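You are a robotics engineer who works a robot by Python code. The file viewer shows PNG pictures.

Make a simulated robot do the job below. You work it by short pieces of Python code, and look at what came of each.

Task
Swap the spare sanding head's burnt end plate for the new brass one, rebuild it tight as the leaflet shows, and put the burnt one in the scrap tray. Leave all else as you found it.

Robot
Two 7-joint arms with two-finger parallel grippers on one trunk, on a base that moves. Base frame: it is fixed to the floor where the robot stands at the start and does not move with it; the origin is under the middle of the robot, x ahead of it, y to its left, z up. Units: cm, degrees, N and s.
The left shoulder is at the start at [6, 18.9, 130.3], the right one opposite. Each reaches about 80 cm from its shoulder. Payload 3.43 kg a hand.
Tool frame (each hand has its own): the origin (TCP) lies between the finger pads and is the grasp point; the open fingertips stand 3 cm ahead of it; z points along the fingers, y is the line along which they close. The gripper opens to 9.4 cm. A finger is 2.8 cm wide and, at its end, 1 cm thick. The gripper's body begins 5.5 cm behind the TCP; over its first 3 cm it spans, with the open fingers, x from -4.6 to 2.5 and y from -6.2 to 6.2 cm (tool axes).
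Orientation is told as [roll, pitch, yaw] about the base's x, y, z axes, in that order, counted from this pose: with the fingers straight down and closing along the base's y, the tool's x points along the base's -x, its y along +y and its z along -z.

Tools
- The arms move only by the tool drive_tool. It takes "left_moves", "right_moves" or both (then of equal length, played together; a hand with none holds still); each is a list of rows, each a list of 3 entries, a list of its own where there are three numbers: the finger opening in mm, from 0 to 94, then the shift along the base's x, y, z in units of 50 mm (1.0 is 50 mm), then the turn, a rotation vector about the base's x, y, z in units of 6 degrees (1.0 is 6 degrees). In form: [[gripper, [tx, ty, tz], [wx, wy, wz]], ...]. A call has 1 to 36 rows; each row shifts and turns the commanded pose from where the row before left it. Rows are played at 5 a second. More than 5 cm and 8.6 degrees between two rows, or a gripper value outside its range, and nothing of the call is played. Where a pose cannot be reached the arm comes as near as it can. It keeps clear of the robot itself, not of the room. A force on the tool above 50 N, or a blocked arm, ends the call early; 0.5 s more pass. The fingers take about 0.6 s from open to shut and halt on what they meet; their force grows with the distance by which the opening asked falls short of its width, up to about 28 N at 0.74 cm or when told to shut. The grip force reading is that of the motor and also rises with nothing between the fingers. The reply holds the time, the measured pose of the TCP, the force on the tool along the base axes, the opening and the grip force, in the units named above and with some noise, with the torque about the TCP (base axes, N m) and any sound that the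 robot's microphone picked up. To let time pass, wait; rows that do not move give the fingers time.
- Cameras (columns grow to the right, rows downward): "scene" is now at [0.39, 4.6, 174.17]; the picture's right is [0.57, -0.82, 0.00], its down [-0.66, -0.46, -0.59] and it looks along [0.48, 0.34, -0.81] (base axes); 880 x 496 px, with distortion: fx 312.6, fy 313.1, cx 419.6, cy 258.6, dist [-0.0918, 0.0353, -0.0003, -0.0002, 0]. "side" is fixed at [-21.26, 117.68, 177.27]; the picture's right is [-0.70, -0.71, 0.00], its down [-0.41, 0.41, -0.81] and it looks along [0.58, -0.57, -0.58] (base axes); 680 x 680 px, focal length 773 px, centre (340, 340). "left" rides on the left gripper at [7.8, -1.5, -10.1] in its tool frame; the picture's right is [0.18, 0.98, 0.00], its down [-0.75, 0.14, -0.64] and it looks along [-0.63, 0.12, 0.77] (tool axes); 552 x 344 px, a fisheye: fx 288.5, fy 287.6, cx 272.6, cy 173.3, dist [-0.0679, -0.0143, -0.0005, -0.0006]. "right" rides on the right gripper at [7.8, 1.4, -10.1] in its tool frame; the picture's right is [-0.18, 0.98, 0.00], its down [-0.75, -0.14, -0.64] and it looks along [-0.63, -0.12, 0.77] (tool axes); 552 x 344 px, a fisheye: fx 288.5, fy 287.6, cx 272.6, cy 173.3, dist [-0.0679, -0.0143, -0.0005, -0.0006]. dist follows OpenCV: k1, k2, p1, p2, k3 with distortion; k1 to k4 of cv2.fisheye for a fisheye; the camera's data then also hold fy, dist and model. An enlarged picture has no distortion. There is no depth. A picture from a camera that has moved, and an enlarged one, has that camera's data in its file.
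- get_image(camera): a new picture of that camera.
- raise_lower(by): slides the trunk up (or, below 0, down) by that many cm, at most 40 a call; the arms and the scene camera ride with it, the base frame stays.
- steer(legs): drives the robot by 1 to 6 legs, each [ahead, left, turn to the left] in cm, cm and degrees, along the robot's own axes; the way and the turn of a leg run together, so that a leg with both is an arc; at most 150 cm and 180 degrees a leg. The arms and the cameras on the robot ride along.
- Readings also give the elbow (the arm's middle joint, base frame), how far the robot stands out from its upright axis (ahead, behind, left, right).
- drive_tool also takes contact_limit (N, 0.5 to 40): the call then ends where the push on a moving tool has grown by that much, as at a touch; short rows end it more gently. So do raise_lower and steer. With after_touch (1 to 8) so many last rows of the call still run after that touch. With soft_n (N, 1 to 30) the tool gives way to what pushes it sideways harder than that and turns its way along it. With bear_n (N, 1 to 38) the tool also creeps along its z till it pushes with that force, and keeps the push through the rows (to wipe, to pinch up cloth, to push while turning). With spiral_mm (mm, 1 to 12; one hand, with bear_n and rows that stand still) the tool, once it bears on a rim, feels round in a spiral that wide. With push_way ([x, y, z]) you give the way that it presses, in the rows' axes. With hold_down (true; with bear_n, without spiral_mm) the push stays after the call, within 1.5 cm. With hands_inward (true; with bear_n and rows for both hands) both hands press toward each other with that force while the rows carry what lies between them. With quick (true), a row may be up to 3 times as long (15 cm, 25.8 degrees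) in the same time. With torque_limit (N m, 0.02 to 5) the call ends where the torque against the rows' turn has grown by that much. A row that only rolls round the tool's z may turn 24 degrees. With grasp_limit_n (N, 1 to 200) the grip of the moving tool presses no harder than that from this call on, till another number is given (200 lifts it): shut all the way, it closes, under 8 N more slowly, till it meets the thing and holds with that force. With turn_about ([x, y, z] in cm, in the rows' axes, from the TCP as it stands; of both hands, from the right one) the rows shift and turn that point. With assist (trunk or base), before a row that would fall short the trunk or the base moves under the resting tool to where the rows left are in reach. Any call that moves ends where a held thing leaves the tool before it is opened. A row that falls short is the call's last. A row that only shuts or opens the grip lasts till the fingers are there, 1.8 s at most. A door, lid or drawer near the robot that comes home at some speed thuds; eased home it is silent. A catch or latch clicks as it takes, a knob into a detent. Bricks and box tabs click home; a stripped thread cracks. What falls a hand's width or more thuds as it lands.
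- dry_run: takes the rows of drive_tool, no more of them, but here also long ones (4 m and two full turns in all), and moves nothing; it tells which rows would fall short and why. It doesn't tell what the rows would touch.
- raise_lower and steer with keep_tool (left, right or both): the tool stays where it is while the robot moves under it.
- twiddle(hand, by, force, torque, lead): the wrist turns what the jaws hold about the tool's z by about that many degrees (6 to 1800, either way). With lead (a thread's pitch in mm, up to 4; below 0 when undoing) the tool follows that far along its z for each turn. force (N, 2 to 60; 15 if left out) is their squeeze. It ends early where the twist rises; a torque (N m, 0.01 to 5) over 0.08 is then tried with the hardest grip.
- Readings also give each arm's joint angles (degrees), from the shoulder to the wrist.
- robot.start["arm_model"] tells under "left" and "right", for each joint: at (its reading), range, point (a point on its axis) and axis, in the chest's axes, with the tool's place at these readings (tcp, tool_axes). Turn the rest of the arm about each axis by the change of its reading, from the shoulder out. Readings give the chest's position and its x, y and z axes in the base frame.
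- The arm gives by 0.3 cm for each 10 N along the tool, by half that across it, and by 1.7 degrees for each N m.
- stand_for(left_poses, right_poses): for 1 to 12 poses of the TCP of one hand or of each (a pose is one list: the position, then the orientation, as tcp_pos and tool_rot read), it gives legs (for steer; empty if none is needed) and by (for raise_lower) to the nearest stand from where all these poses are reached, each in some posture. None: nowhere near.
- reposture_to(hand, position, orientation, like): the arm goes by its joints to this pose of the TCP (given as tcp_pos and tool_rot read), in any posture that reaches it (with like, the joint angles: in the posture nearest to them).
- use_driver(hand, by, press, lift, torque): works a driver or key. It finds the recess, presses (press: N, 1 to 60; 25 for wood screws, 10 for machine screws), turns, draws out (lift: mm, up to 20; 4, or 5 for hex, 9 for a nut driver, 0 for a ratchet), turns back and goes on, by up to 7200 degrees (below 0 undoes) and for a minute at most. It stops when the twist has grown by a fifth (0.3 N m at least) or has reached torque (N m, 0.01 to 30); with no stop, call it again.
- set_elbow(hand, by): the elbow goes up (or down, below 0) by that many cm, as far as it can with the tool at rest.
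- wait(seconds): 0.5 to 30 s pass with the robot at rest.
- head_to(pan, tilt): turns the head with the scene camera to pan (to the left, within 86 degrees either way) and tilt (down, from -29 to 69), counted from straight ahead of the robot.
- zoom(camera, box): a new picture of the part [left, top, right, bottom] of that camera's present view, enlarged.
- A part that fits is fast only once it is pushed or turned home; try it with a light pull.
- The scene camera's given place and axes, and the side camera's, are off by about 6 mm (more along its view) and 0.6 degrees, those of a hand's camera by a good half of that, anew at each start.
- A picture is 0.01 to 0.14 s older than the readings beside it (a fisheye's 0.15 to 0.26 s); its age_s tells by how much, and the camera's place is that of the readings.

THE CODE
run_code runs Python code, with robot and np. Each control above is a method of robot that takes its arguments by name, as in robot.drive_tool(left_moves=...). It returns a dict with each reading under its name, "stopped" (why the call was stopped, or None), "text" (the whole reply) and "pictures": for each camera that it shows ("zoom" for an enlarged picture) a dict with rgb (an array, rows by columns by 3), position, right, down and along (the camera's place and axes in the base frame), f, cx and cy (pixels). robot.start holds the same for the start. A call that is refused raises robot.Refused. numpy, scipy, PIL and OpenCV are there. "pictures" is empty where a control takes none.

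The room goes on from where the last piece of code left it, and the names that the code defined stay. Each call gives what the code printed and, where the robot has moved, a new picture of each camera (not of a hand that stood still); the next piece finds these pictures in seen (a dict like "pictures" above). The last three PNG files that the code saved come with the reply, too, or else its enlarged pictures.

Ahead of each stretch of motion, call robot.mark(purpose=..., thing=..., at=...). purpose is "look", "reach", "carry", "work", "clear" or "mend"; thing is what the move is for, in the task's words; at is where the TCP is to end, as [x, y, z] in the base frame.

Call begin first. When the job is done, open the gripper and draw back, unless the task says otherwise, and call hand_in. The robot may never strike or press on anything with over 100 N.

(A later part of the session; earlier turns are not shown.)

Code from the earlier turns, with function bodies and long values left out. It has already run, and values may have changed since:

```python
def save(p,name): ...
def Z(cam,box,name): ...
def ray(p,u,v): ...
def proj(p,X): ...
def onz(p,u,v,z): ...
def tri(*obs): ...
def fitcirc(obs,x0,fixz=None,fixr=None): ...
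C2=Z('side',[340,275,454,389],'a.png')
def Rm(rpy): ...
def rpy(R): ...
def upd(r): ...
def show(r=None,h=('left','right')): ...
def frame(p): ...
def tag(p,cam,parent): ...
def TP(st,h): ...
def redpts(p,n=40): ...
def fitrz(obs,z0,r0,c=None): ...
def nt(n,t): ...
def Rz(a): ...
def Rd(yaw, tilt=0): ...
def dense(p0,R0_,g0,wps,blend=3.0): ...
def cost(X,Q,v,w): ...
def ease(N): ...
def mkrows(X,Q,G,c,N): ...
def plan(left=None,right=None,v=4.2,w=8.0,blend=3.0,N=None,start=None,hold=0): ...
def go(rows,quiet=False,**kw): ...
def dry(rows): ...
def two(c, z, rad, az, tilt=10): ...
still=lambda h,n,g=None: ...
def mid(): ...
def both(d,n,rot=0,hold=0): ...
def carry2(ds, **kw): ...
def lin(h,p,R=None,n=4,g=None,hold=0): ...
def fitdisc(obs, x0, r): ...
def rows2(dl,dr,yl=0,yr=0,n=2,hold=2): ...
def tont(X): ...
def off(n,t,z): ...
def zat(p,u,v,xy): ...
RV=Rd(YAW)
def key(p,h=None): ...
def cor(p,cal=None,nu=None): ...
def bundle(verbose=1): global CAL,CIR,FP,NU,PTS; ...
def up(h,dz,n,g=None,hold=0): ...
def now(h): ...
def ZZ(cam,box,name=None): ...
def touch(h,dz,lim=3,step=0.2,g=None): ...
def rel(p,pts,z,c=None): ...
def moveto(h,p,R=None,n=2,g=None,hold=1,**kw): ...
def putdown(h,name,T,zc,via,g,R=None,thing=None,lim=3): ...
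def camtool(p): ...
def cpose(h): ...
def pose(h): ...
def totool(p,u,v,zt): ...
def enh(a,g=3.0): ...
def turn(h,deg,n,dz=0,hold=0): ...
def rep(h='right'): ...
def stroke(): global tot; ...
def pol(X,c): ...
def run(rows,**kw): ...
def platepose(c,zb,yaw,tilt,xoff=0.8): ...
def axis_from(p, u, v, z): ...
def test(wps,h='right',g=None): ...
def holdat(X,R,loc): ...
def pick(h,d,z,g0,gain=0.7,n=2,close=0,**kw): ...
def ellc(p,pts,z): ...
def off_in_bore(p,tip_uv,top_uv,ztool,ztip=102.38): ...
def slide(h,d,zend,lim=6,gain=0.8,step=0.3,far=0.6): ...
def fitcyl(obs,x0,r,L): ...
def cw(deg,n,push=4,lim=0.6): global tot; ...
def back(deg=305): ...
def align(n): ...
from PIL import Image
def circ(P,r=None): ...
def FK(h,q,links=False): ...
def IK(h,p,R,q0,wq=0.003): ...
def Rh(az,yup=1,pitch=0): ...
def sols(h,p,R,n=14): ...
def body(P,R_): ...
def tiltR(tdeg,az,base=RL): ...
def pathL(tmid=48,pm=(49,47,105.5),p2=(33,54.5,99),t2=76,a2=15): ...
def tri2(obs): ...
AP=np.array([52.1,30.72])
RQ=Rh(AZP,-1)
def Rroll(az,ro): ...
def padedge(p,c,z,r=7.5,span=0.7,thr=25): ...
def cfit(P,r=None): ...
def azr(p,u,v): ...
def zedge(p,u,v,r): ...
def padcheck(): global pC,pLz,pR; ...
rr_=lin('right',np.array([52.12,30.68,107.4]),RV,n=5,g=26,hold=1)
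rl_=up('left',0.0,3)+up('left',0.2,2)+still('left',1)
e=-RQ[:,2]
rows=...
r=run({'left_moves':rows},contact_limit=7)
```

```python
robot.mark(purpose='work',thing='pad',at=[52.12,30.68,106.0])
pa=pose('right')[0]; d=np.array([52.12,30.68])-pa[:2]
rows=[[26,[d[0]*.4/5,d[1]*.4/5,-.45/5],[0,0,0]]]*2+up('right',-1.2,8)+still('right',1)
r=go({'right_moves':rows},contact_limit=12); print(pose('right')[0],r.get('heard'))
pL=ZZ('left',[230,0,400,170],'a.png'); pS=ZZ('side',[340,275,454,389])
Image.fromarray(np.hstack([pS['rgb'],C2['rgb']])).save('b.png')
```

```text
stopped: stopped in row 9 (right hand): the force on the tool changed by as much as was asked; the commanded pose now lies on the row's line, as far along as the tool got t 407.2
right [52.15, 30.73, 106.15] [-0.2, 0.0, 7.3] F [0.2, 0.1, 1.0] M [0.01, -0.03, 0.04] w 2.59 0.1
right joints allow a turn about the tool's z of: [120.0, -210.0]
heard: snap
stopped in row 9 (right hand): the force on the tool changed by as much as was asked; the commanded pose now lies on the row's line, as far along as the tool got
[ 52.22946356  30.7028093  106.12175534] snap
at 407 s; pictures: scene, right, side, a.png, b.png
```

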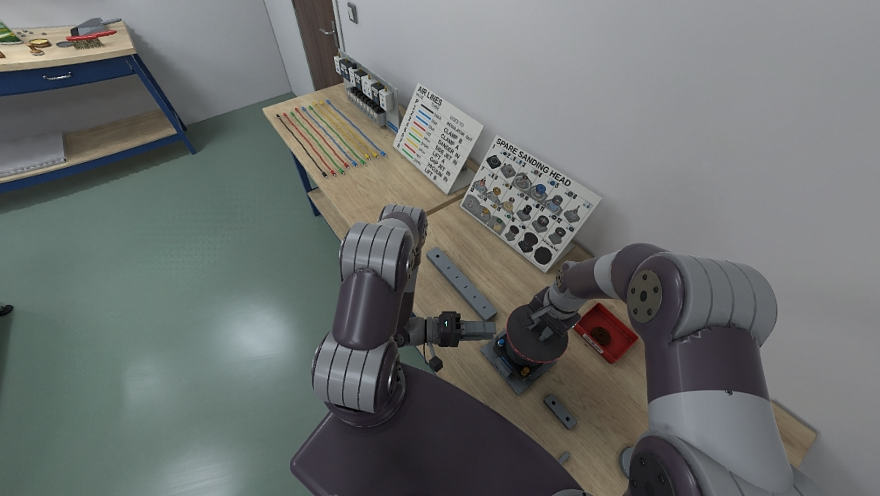

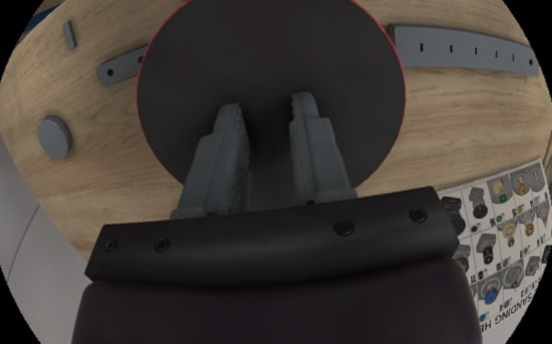

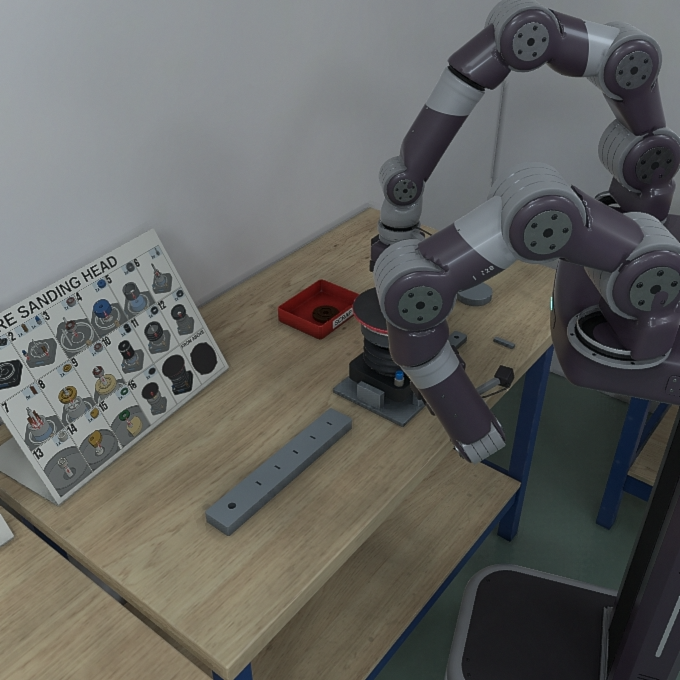

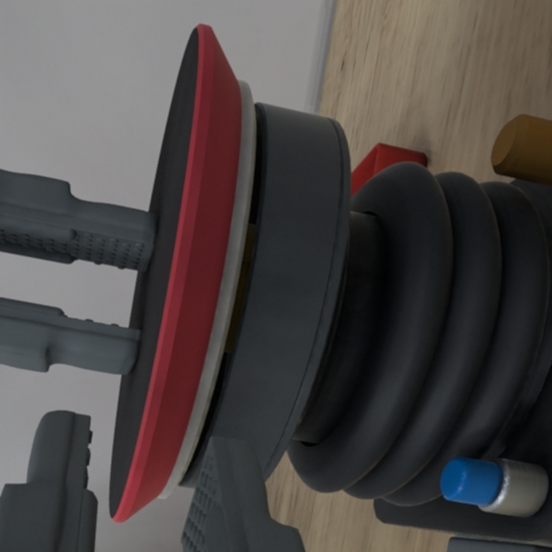

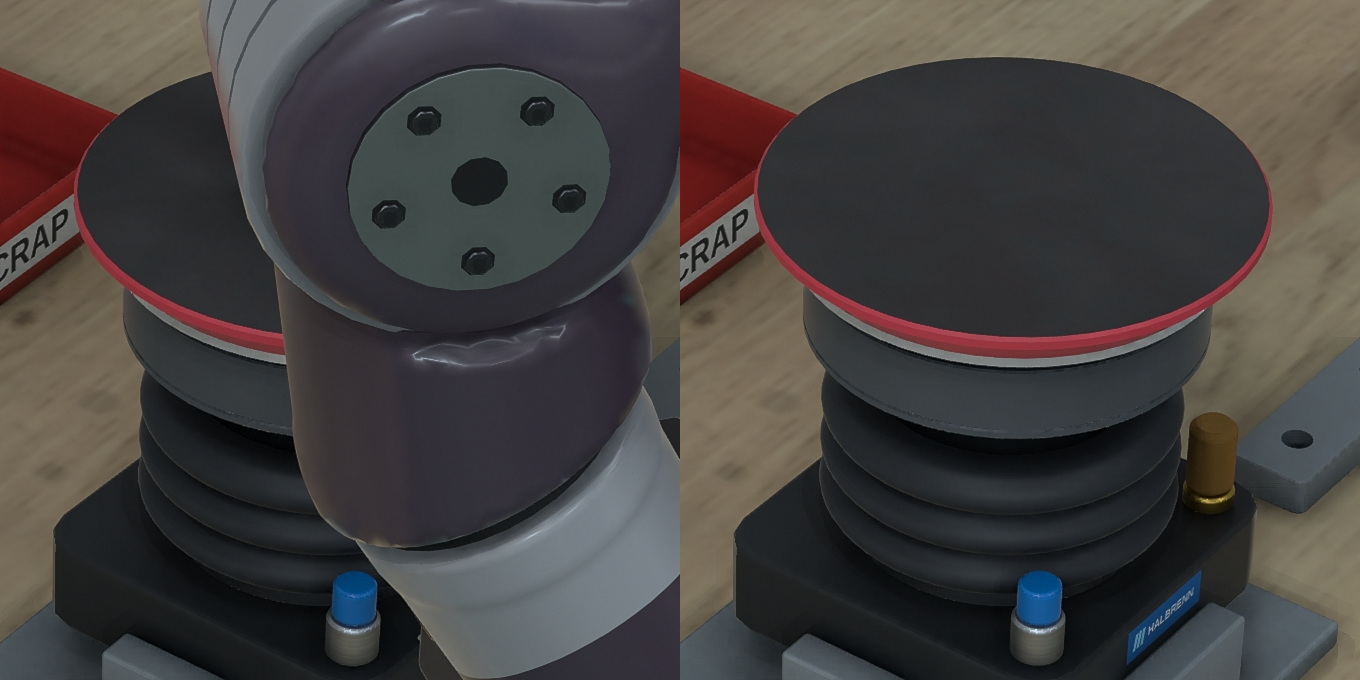

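```python
tl,Rl=pose('left'); zl=Rl[:,2]; print(tl,zl,np.r_[52.1,30.7,0][:2]-tl[:2])
tg=np.r_[np.array([52.1,30.7])-9.85*RQ[:2,2],102.95]
robot.mark(purpose='work',thing='pad',at=(tg+[0,0,0.4]).round(2).tolist())
rl_=lin('left',tg,None,n=5,g=24,hold=1); 
rl_[0][1][2]=rl_[1][1][2]=(tg[2]-tl[2])/10
for k in (2,3,4): rl_[k][1][2]=0
rr_=up('right',1.5,3)+still('right',3)
r=run({'left_moves':rl_,'right_moves':rr_},contact_limit=3); print(pose('left')[0],tg,r.get('heard'))
K0=ZZ('left',[230,20,430,220],'a.png'); KS0=ZZ('side',[340,275,454,389]); KC0=ZZ('scene',[485,295,575,385],'b.png')
```

```text
[ 40.0993172   37.28012604 103.42988946] [ 0.87979282 -0.4753334   0.00477124] [12.0006828  -6.58012604]
stopped: None t 409.1
left [43.28, 35.33, 102.89] [-90.3, -0.3, 61.6] F [0.4, 1.0, -0.1] M [-0.02, 0.01, -0.02] w 2.45 0.1
right [52.11, 30.64, 107.75] [-0.2, 0.0, 7.3] F [0.1, 0.0, -0.8] M [-0.01, 0.03, 0.02] w 2.59 0.1
left joints allow a turn about the tool's z of: [250.0, -110.0]
right joints allow a turn about the tool's z of: [120.0, -210.0]
[ 43.3253612   35.30984104 102.90406729] [ 43.40296621  35.32429489 102.95      ] None
at 409 s; pictures: scene, right, left, side, a.png, b.png
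```

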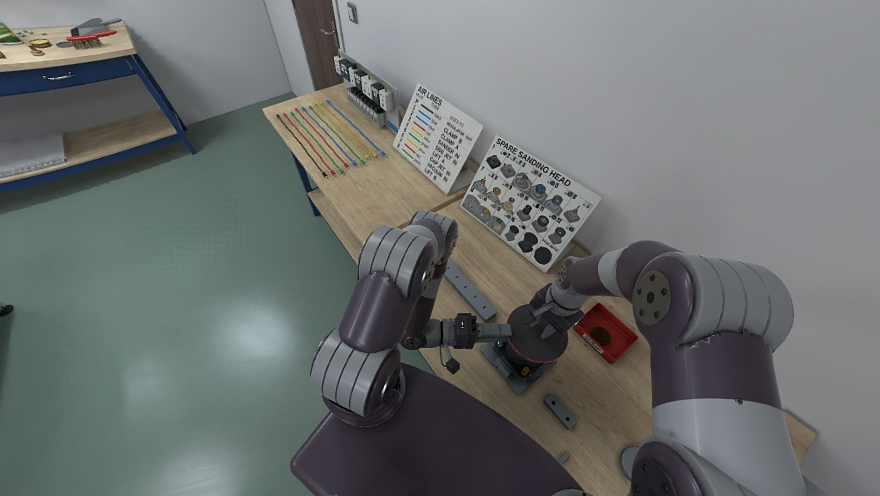

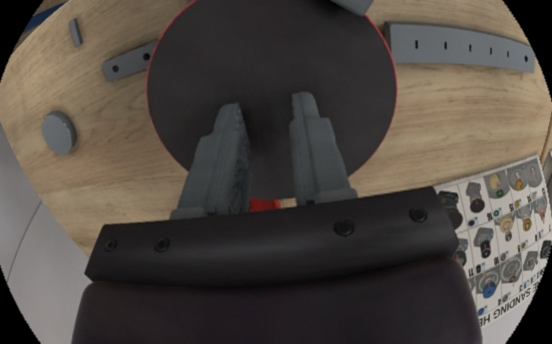

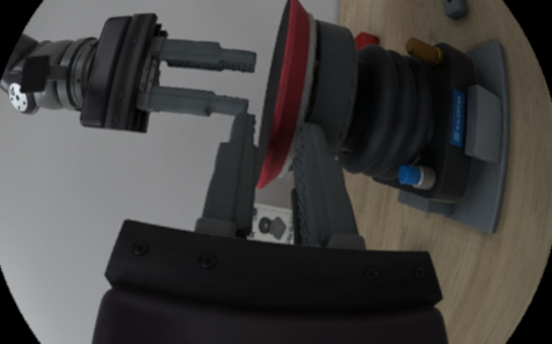

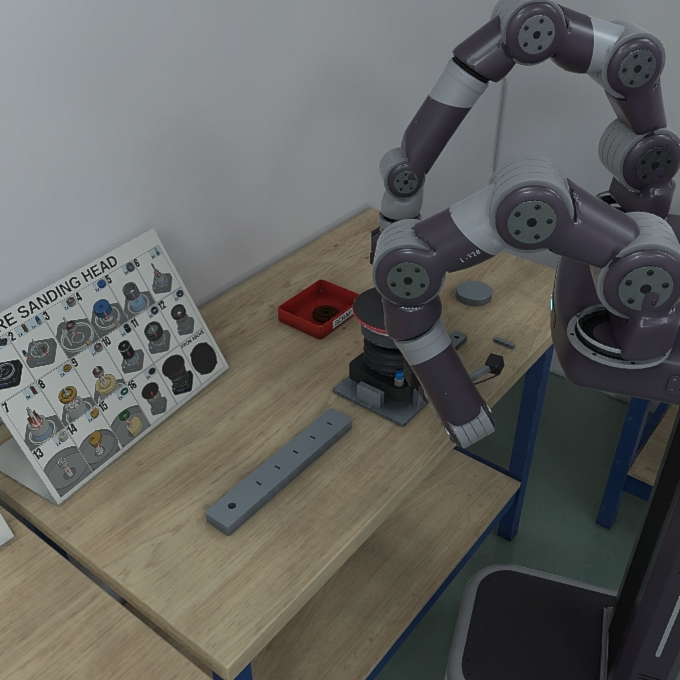

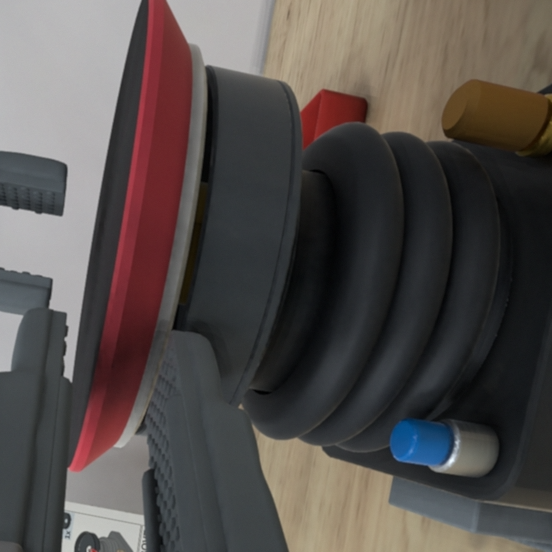

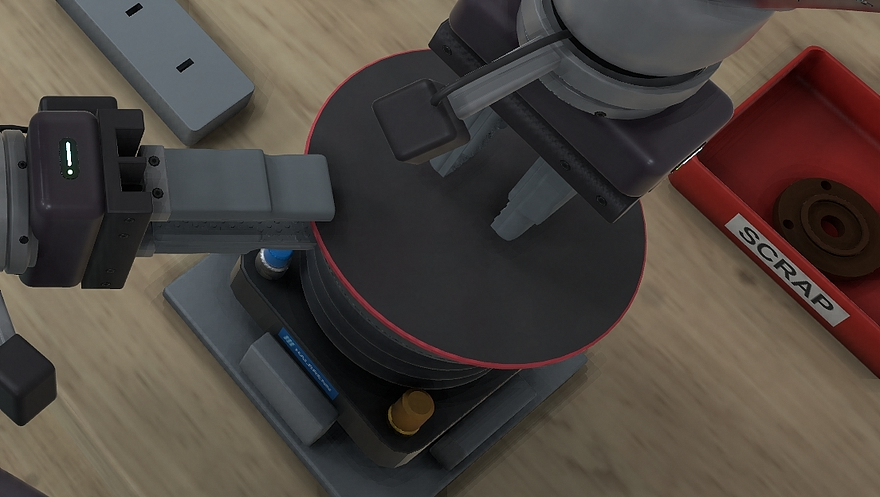

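```python
T0=pose('left')[0]
r=go({'left_moves':up('left',0.3,3)+up('left',0.6,15)},contact_limit=2.5); print(pose('left')[0]-T0,r.get('heard'))
K1=ZZ('left',[230,20,430,220]); KS1=ZZ('side',[340,275,454,389])
Image.fromarray(np.hstack([K0['rgb'],K1['rgb']])).save('a.png'); Image.fromarray(np.hstack([KS0['rgb'],KS1['rgb']])).save('b.png')
```

```text
stopped: None t 413.1
left [43.39, 35.45, 103.67] [-90.2, -0.2, 61.6] F [0.9, 0.1, -2.2] M [-0.01, 0.07, 0.0] w 2.47 0.7
left joints allow a turn about the tool's z of: [250.0, -110.0]
[0.02369996 0.10183825 0.84578105] None
at 413 s; pictures: scene, left, side, a.png, b.png
```

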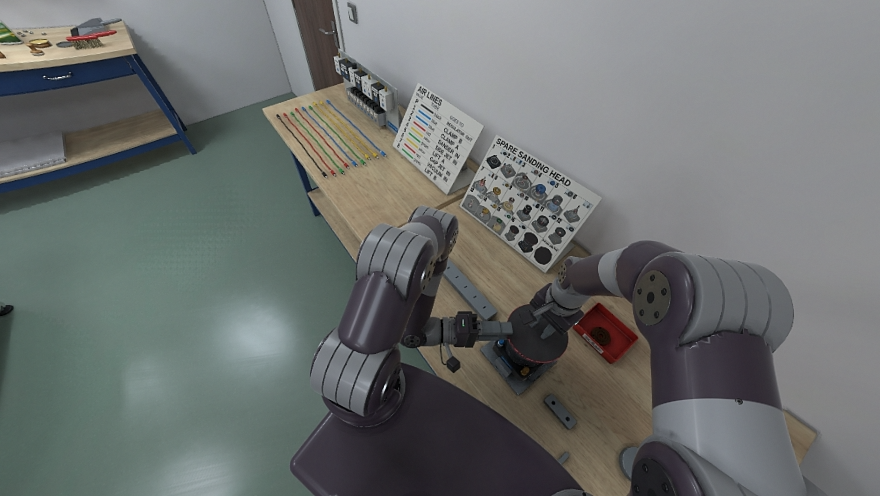

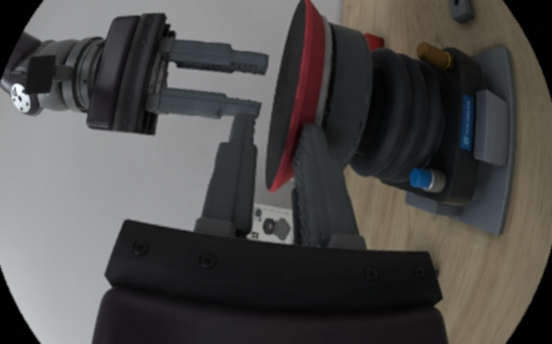

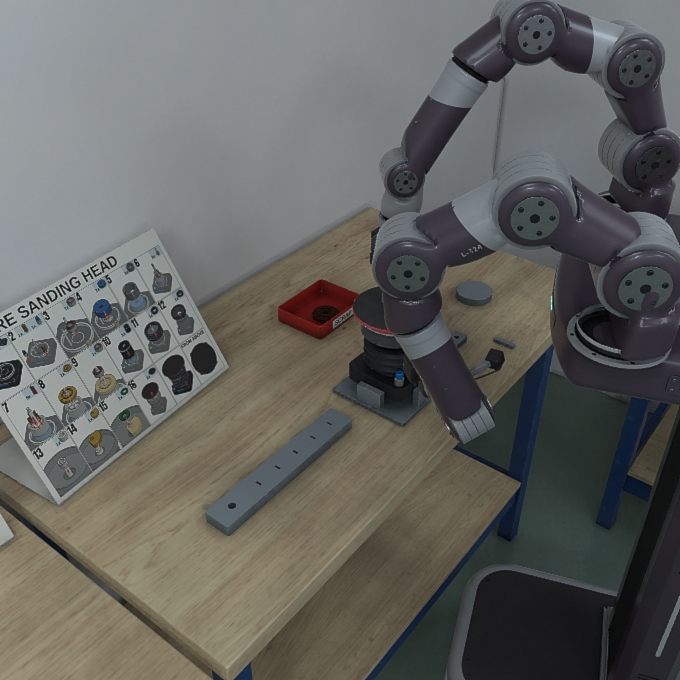

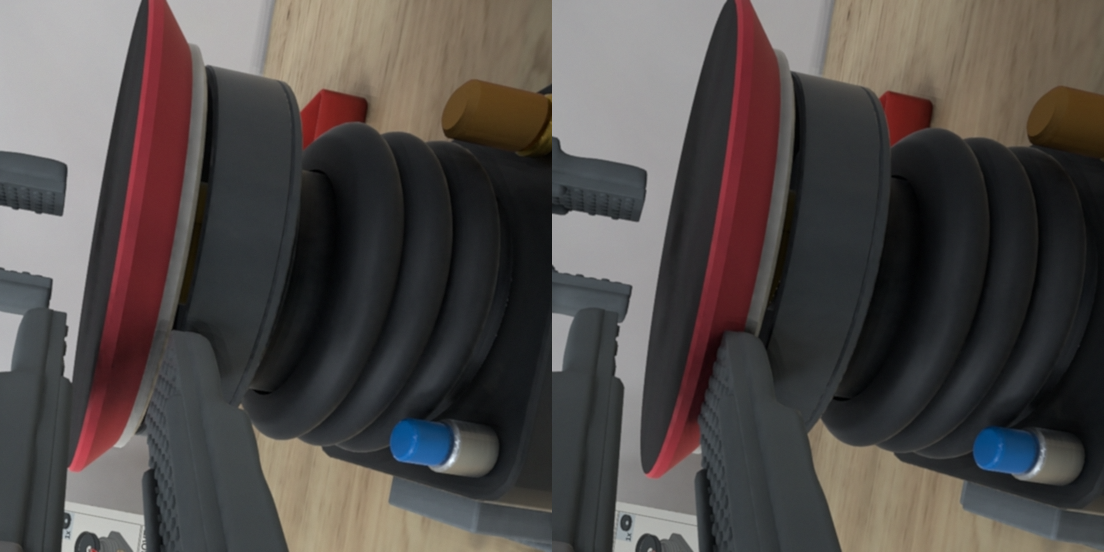

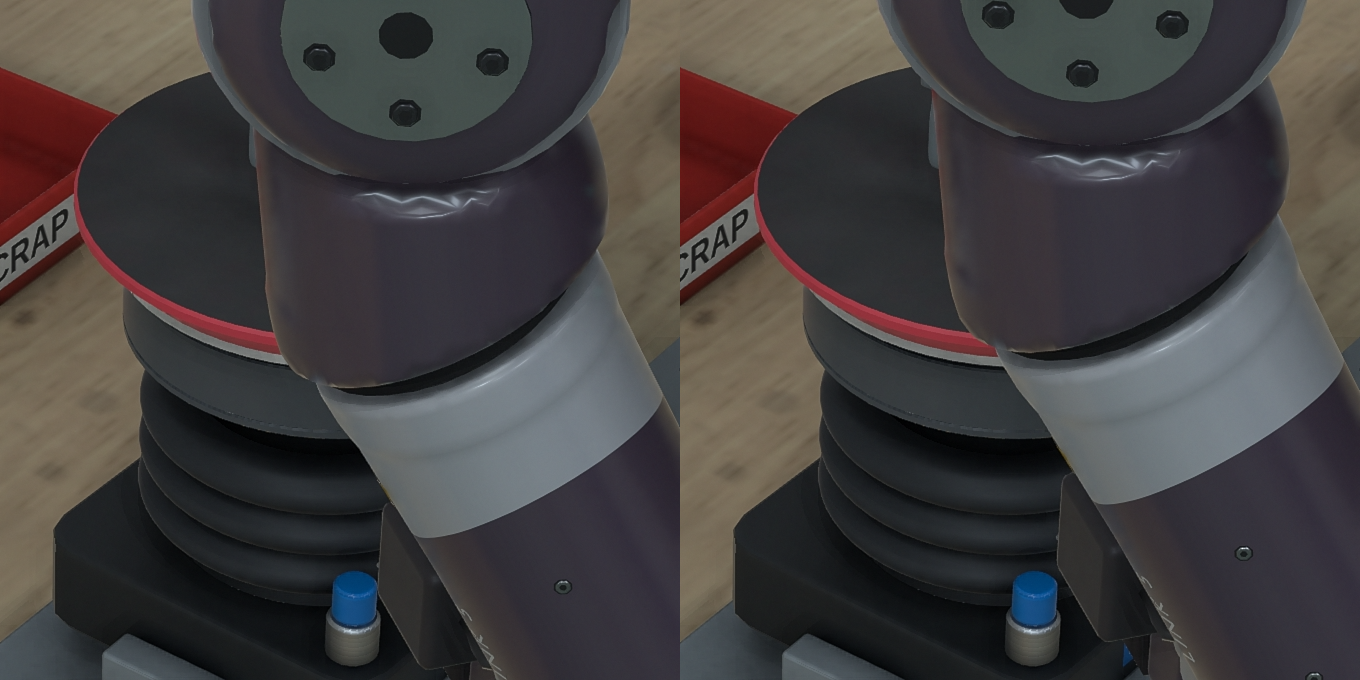

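```python
r=robot.wait(seconds=0.5); upd(r)
print({k:v for k,v in r.items() if ('force' in k or 'moment' in k or k=='heard') and k!='pictures'})
KC1=ZZ('scene',[485,295,575,385])
for p in (KC0,KC1): print(cfit(padedge(p,AP,103.05)))
a=KS0['rgb'][60:370,60:250].astype(float); b=ZZ('side',[340,275,454,389])['rgb'][60:370,60:250].astype(float); c=C2['rgb'][60:370,60:250].astype(float)
import cv2
red=lambda x:(x[...,0]-x[...,1]).clip(0).astype(np.float32)
for nm,x in(('before pull',a),('under pull',b)):
    col=[100,140,180]; print(nm,[round(float((red(x)[150:,k]*np.arange(160)).sum()/red(x)[150:,k].sum()-(red(c)[150:,k]*np.arange(160)).sum()/red(c)[150:,k].sum()),2) for k in col])
```

```text
{'left_ft_force': [0.8, -0.7, -0.7], 'left_mean force': [0.38, -0.22, -1.82], 'left_moment': [0.0, 0.09, 0.0], 'left_finger_force': 0.5, 'right_ft_force': [-0.7, 0.8, 0.5], 'right_mean force': [-0.22, 0.07, 0.0], 'right_moment': [0.0, 0.02, 0.02], 'right_finger_force': 0.0}
(array([52.018, 30.739,  7.463]), np.float64(0.003), 45)
(array([52.063, 30.705,  7.465]), np.float64(0.006), 44)
before pull [1.47, 1.35, 2.08]
under pull [-0.37, -0.79, 0.16]
at 414 s; pictures: scene, side, 1575_zoom.png, 1579_zoom.png
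```

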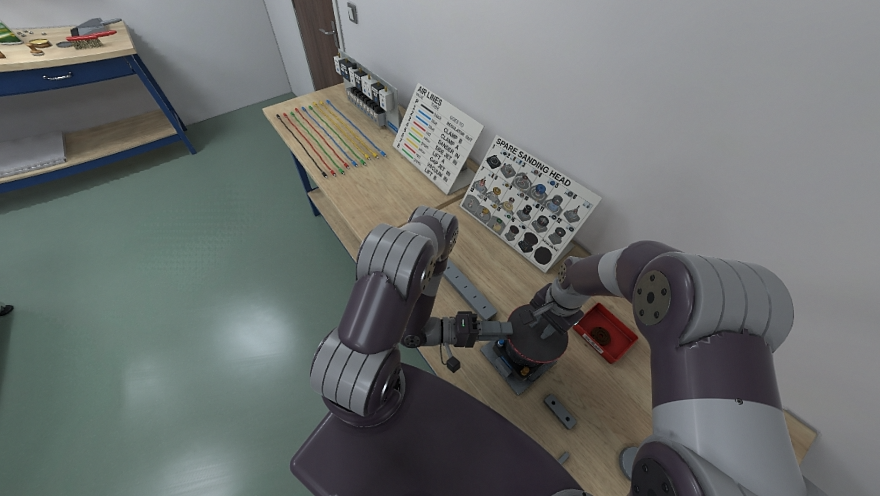

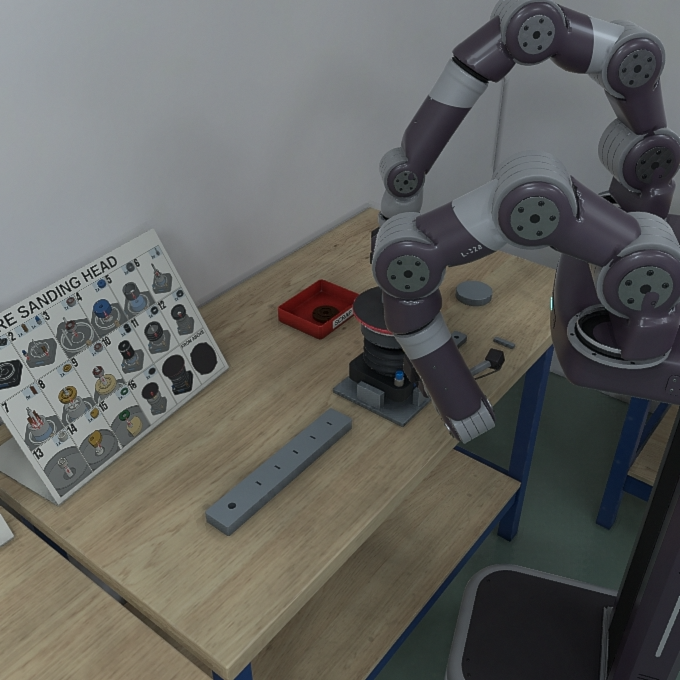

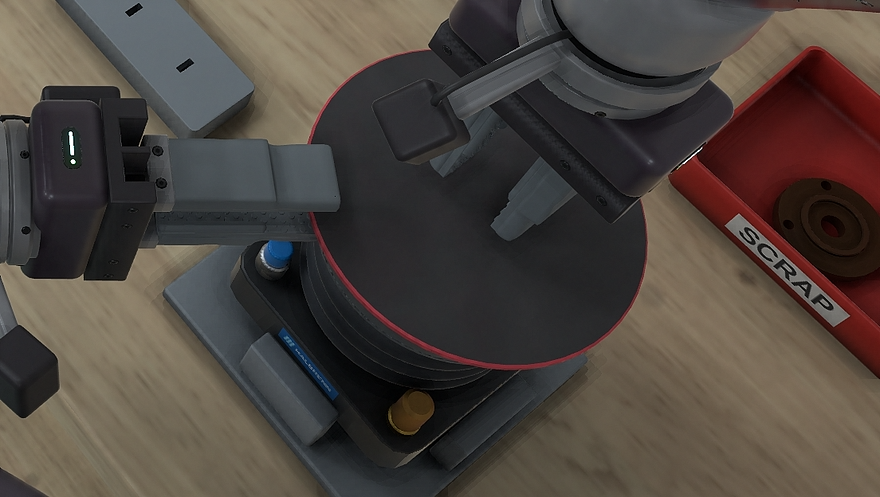

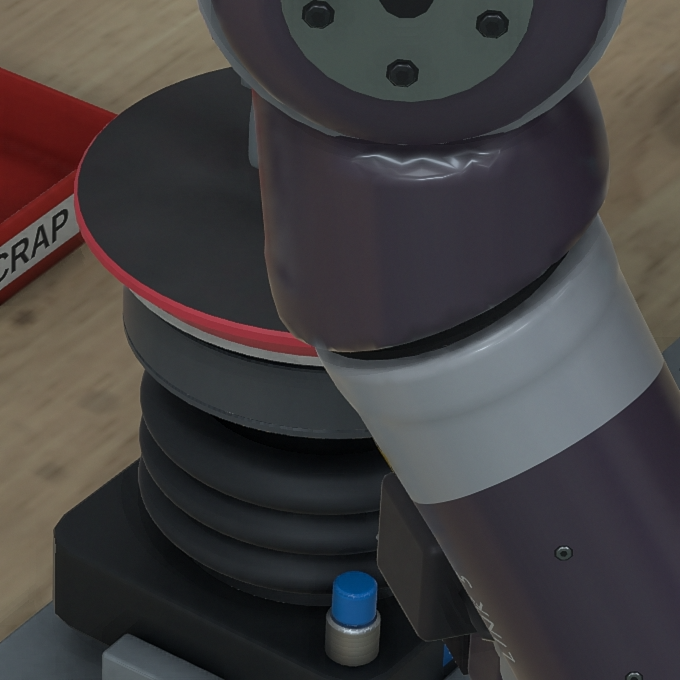

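```python
tl,Rl=pose('left'); tr,Rr=pose('right')
LW=[(tl-RQ[:,2]*3.0+[0,0,-0.3],Rl,24),(tl-RQ[:,2]*6+[0,1.0,0.2],Rl,50),(np.array([33,48,107]),Rh(-17,-1),85)]
RW=[(tr+[0,0,4],RV,40),(np.array([50,20,114]),RV,70),(np.array([47,8,114]),RV,85)]
robot.mark(purpose='clear',thing='sanding head',at=[33,48,107])
rows=plan(left=LW,right=RW,v=3.2,blend=2.5,hold=0); print(len(rows['left_moves']))
r=run(rows); print(r.get('heard'))
F1=ZZ('side',[340,275,454,389]); Image.fromarray(np.hstack([F1['rgb'],C2['rgb']])).save('a.png')
F2=ZZ('scene',[400,230,680,496],'b.png')
F3=ZZ('side',[190,230,560,600],'c.png')
```

```text
10
stopped: None t 416.9
left [32.86, 48.15, 106.98] [-90.2, 0.0, 72.7] F [0.1, 0.0, -0.4] M [-0.02, 0.0, 0.02] w 8.54 0.1
right [47.04, 7.94, 114.02] [-0.3, 0.1, 6.9] F [-0.4, -0.7, -0.9] M [0.01, -0.01, -0.02] w 8.48 0.0
left joints allow a turn about the tool's z of: [250.0, -110.0]
right joints allow a turn about the tool's z of: [160.0, -190.0]
None
at 417 s; pictures: scene, right, left, side, a.png, b.png, c.png
```

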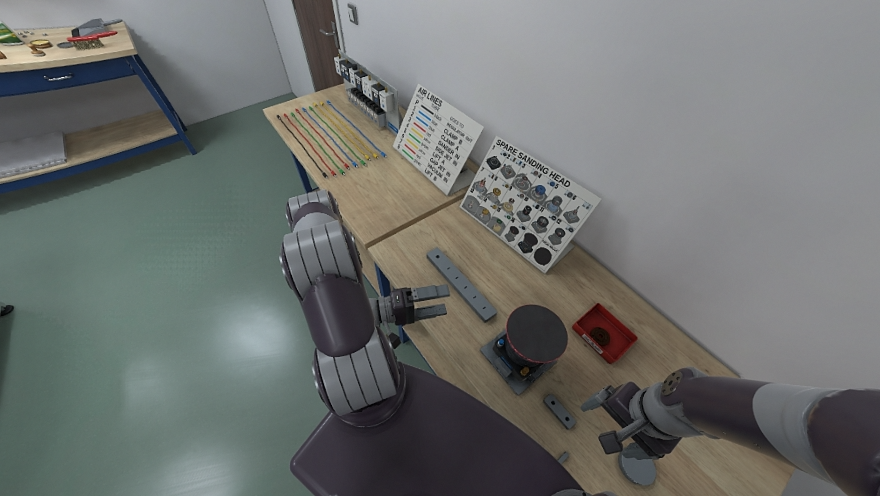

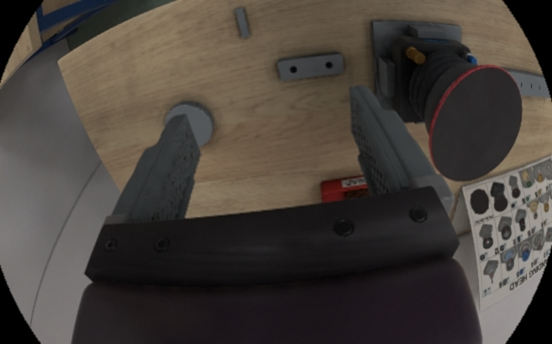

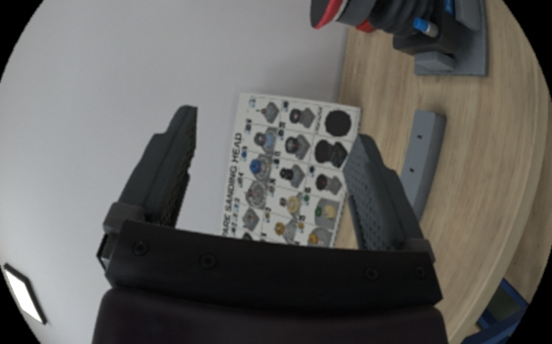

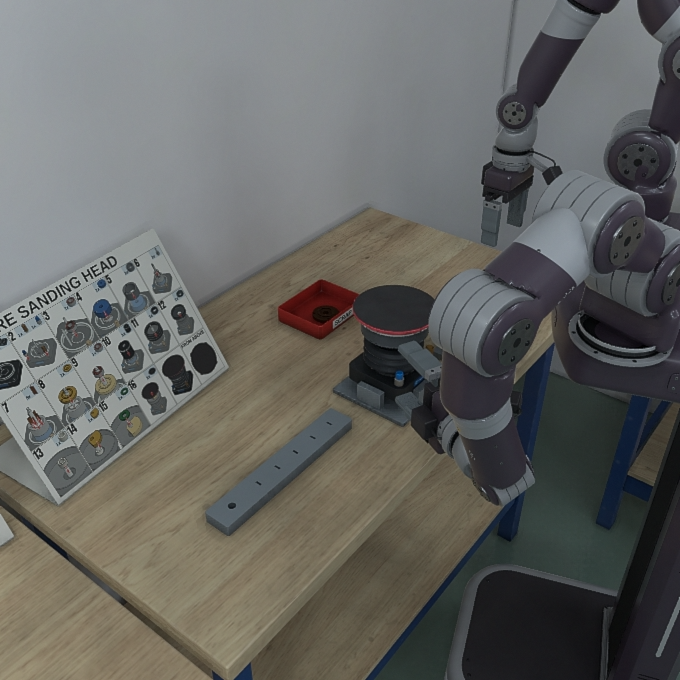

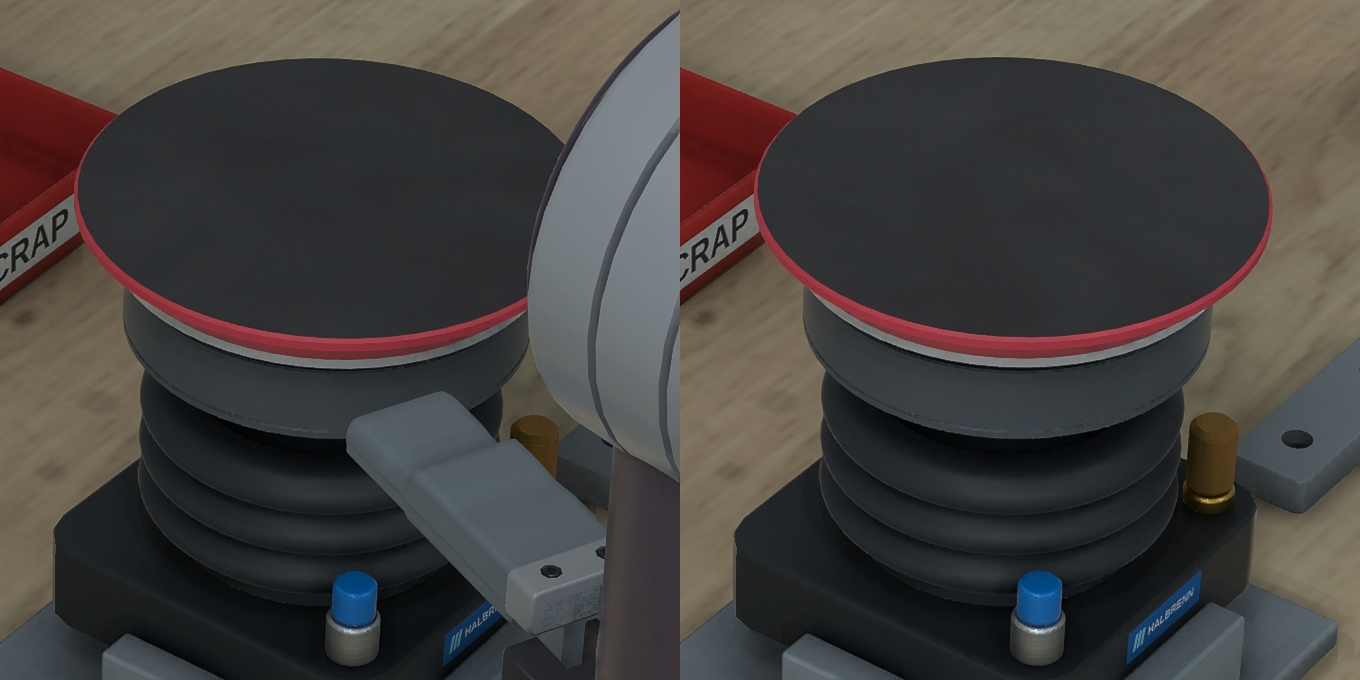

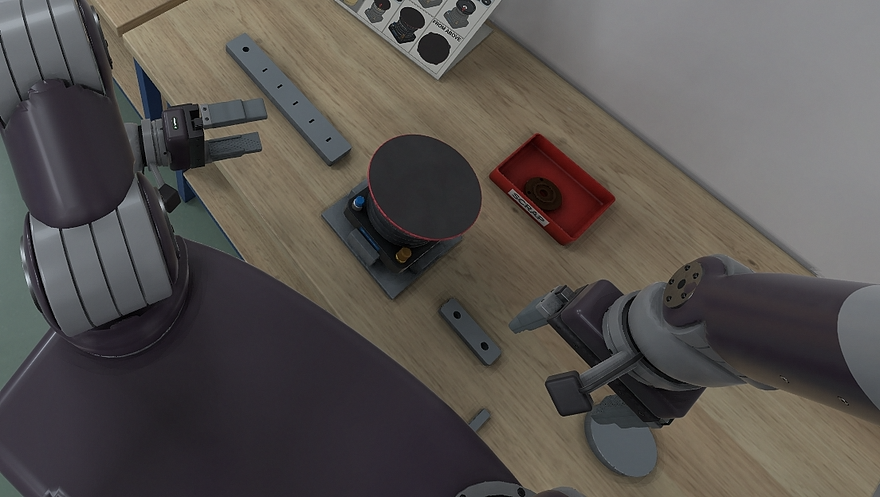

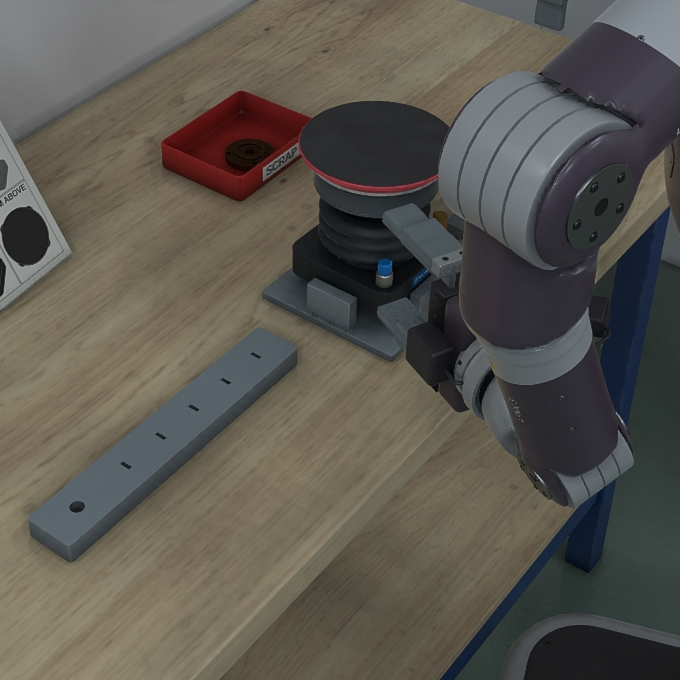

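```python
a=robot.start['pictures']['side']['rgb']; b=robot.get_image(camera='side')['pictures']['side']['rgb']
Image.fromarray(np.hstack([a,b])).save('a.png')
Lf=ZZ('side',[0,220,240,510],'b.png')
```

```text
at 417 s; pictures: a.png, b.png
```

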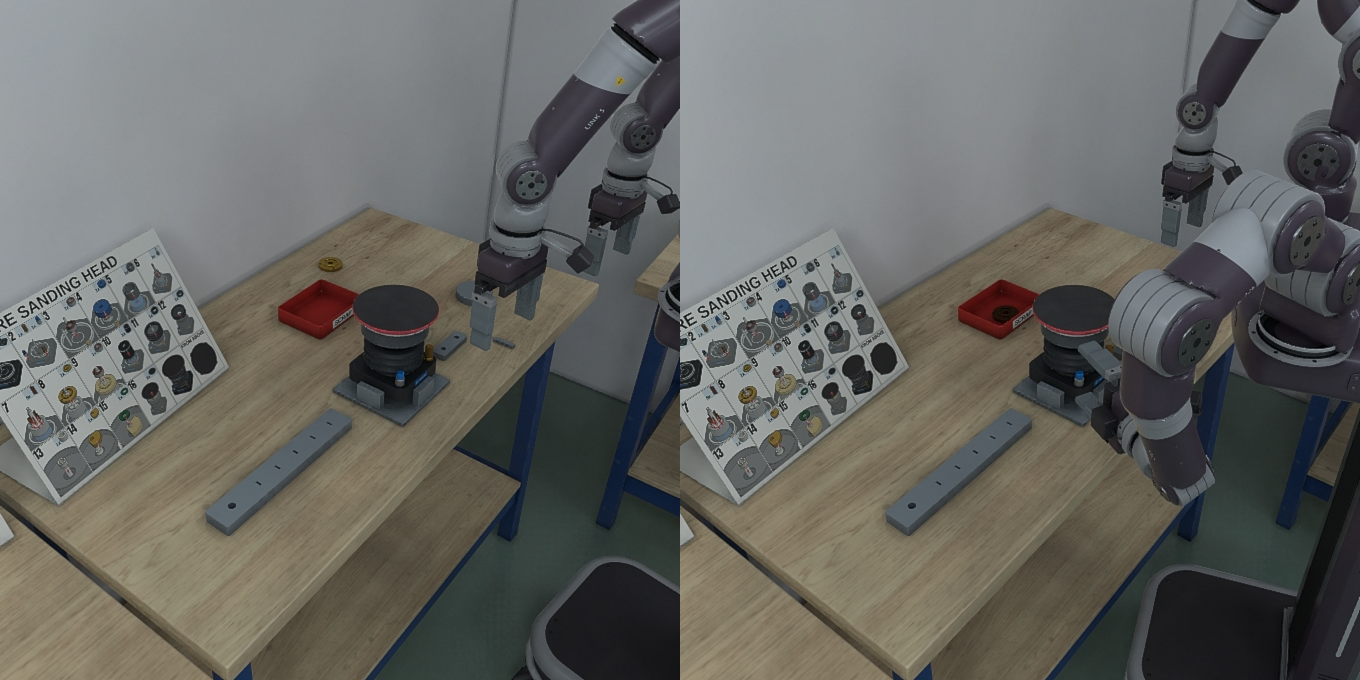

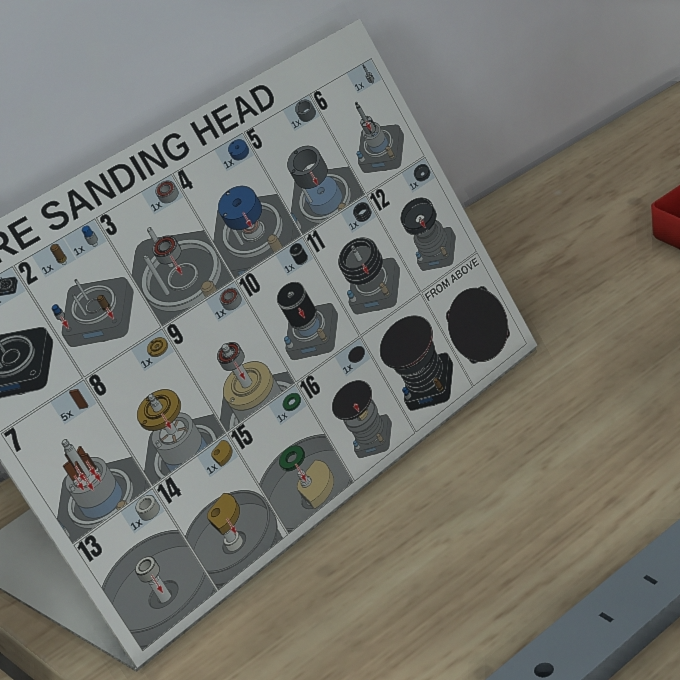

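Request:
hand_in()

```text
Handed in.
```

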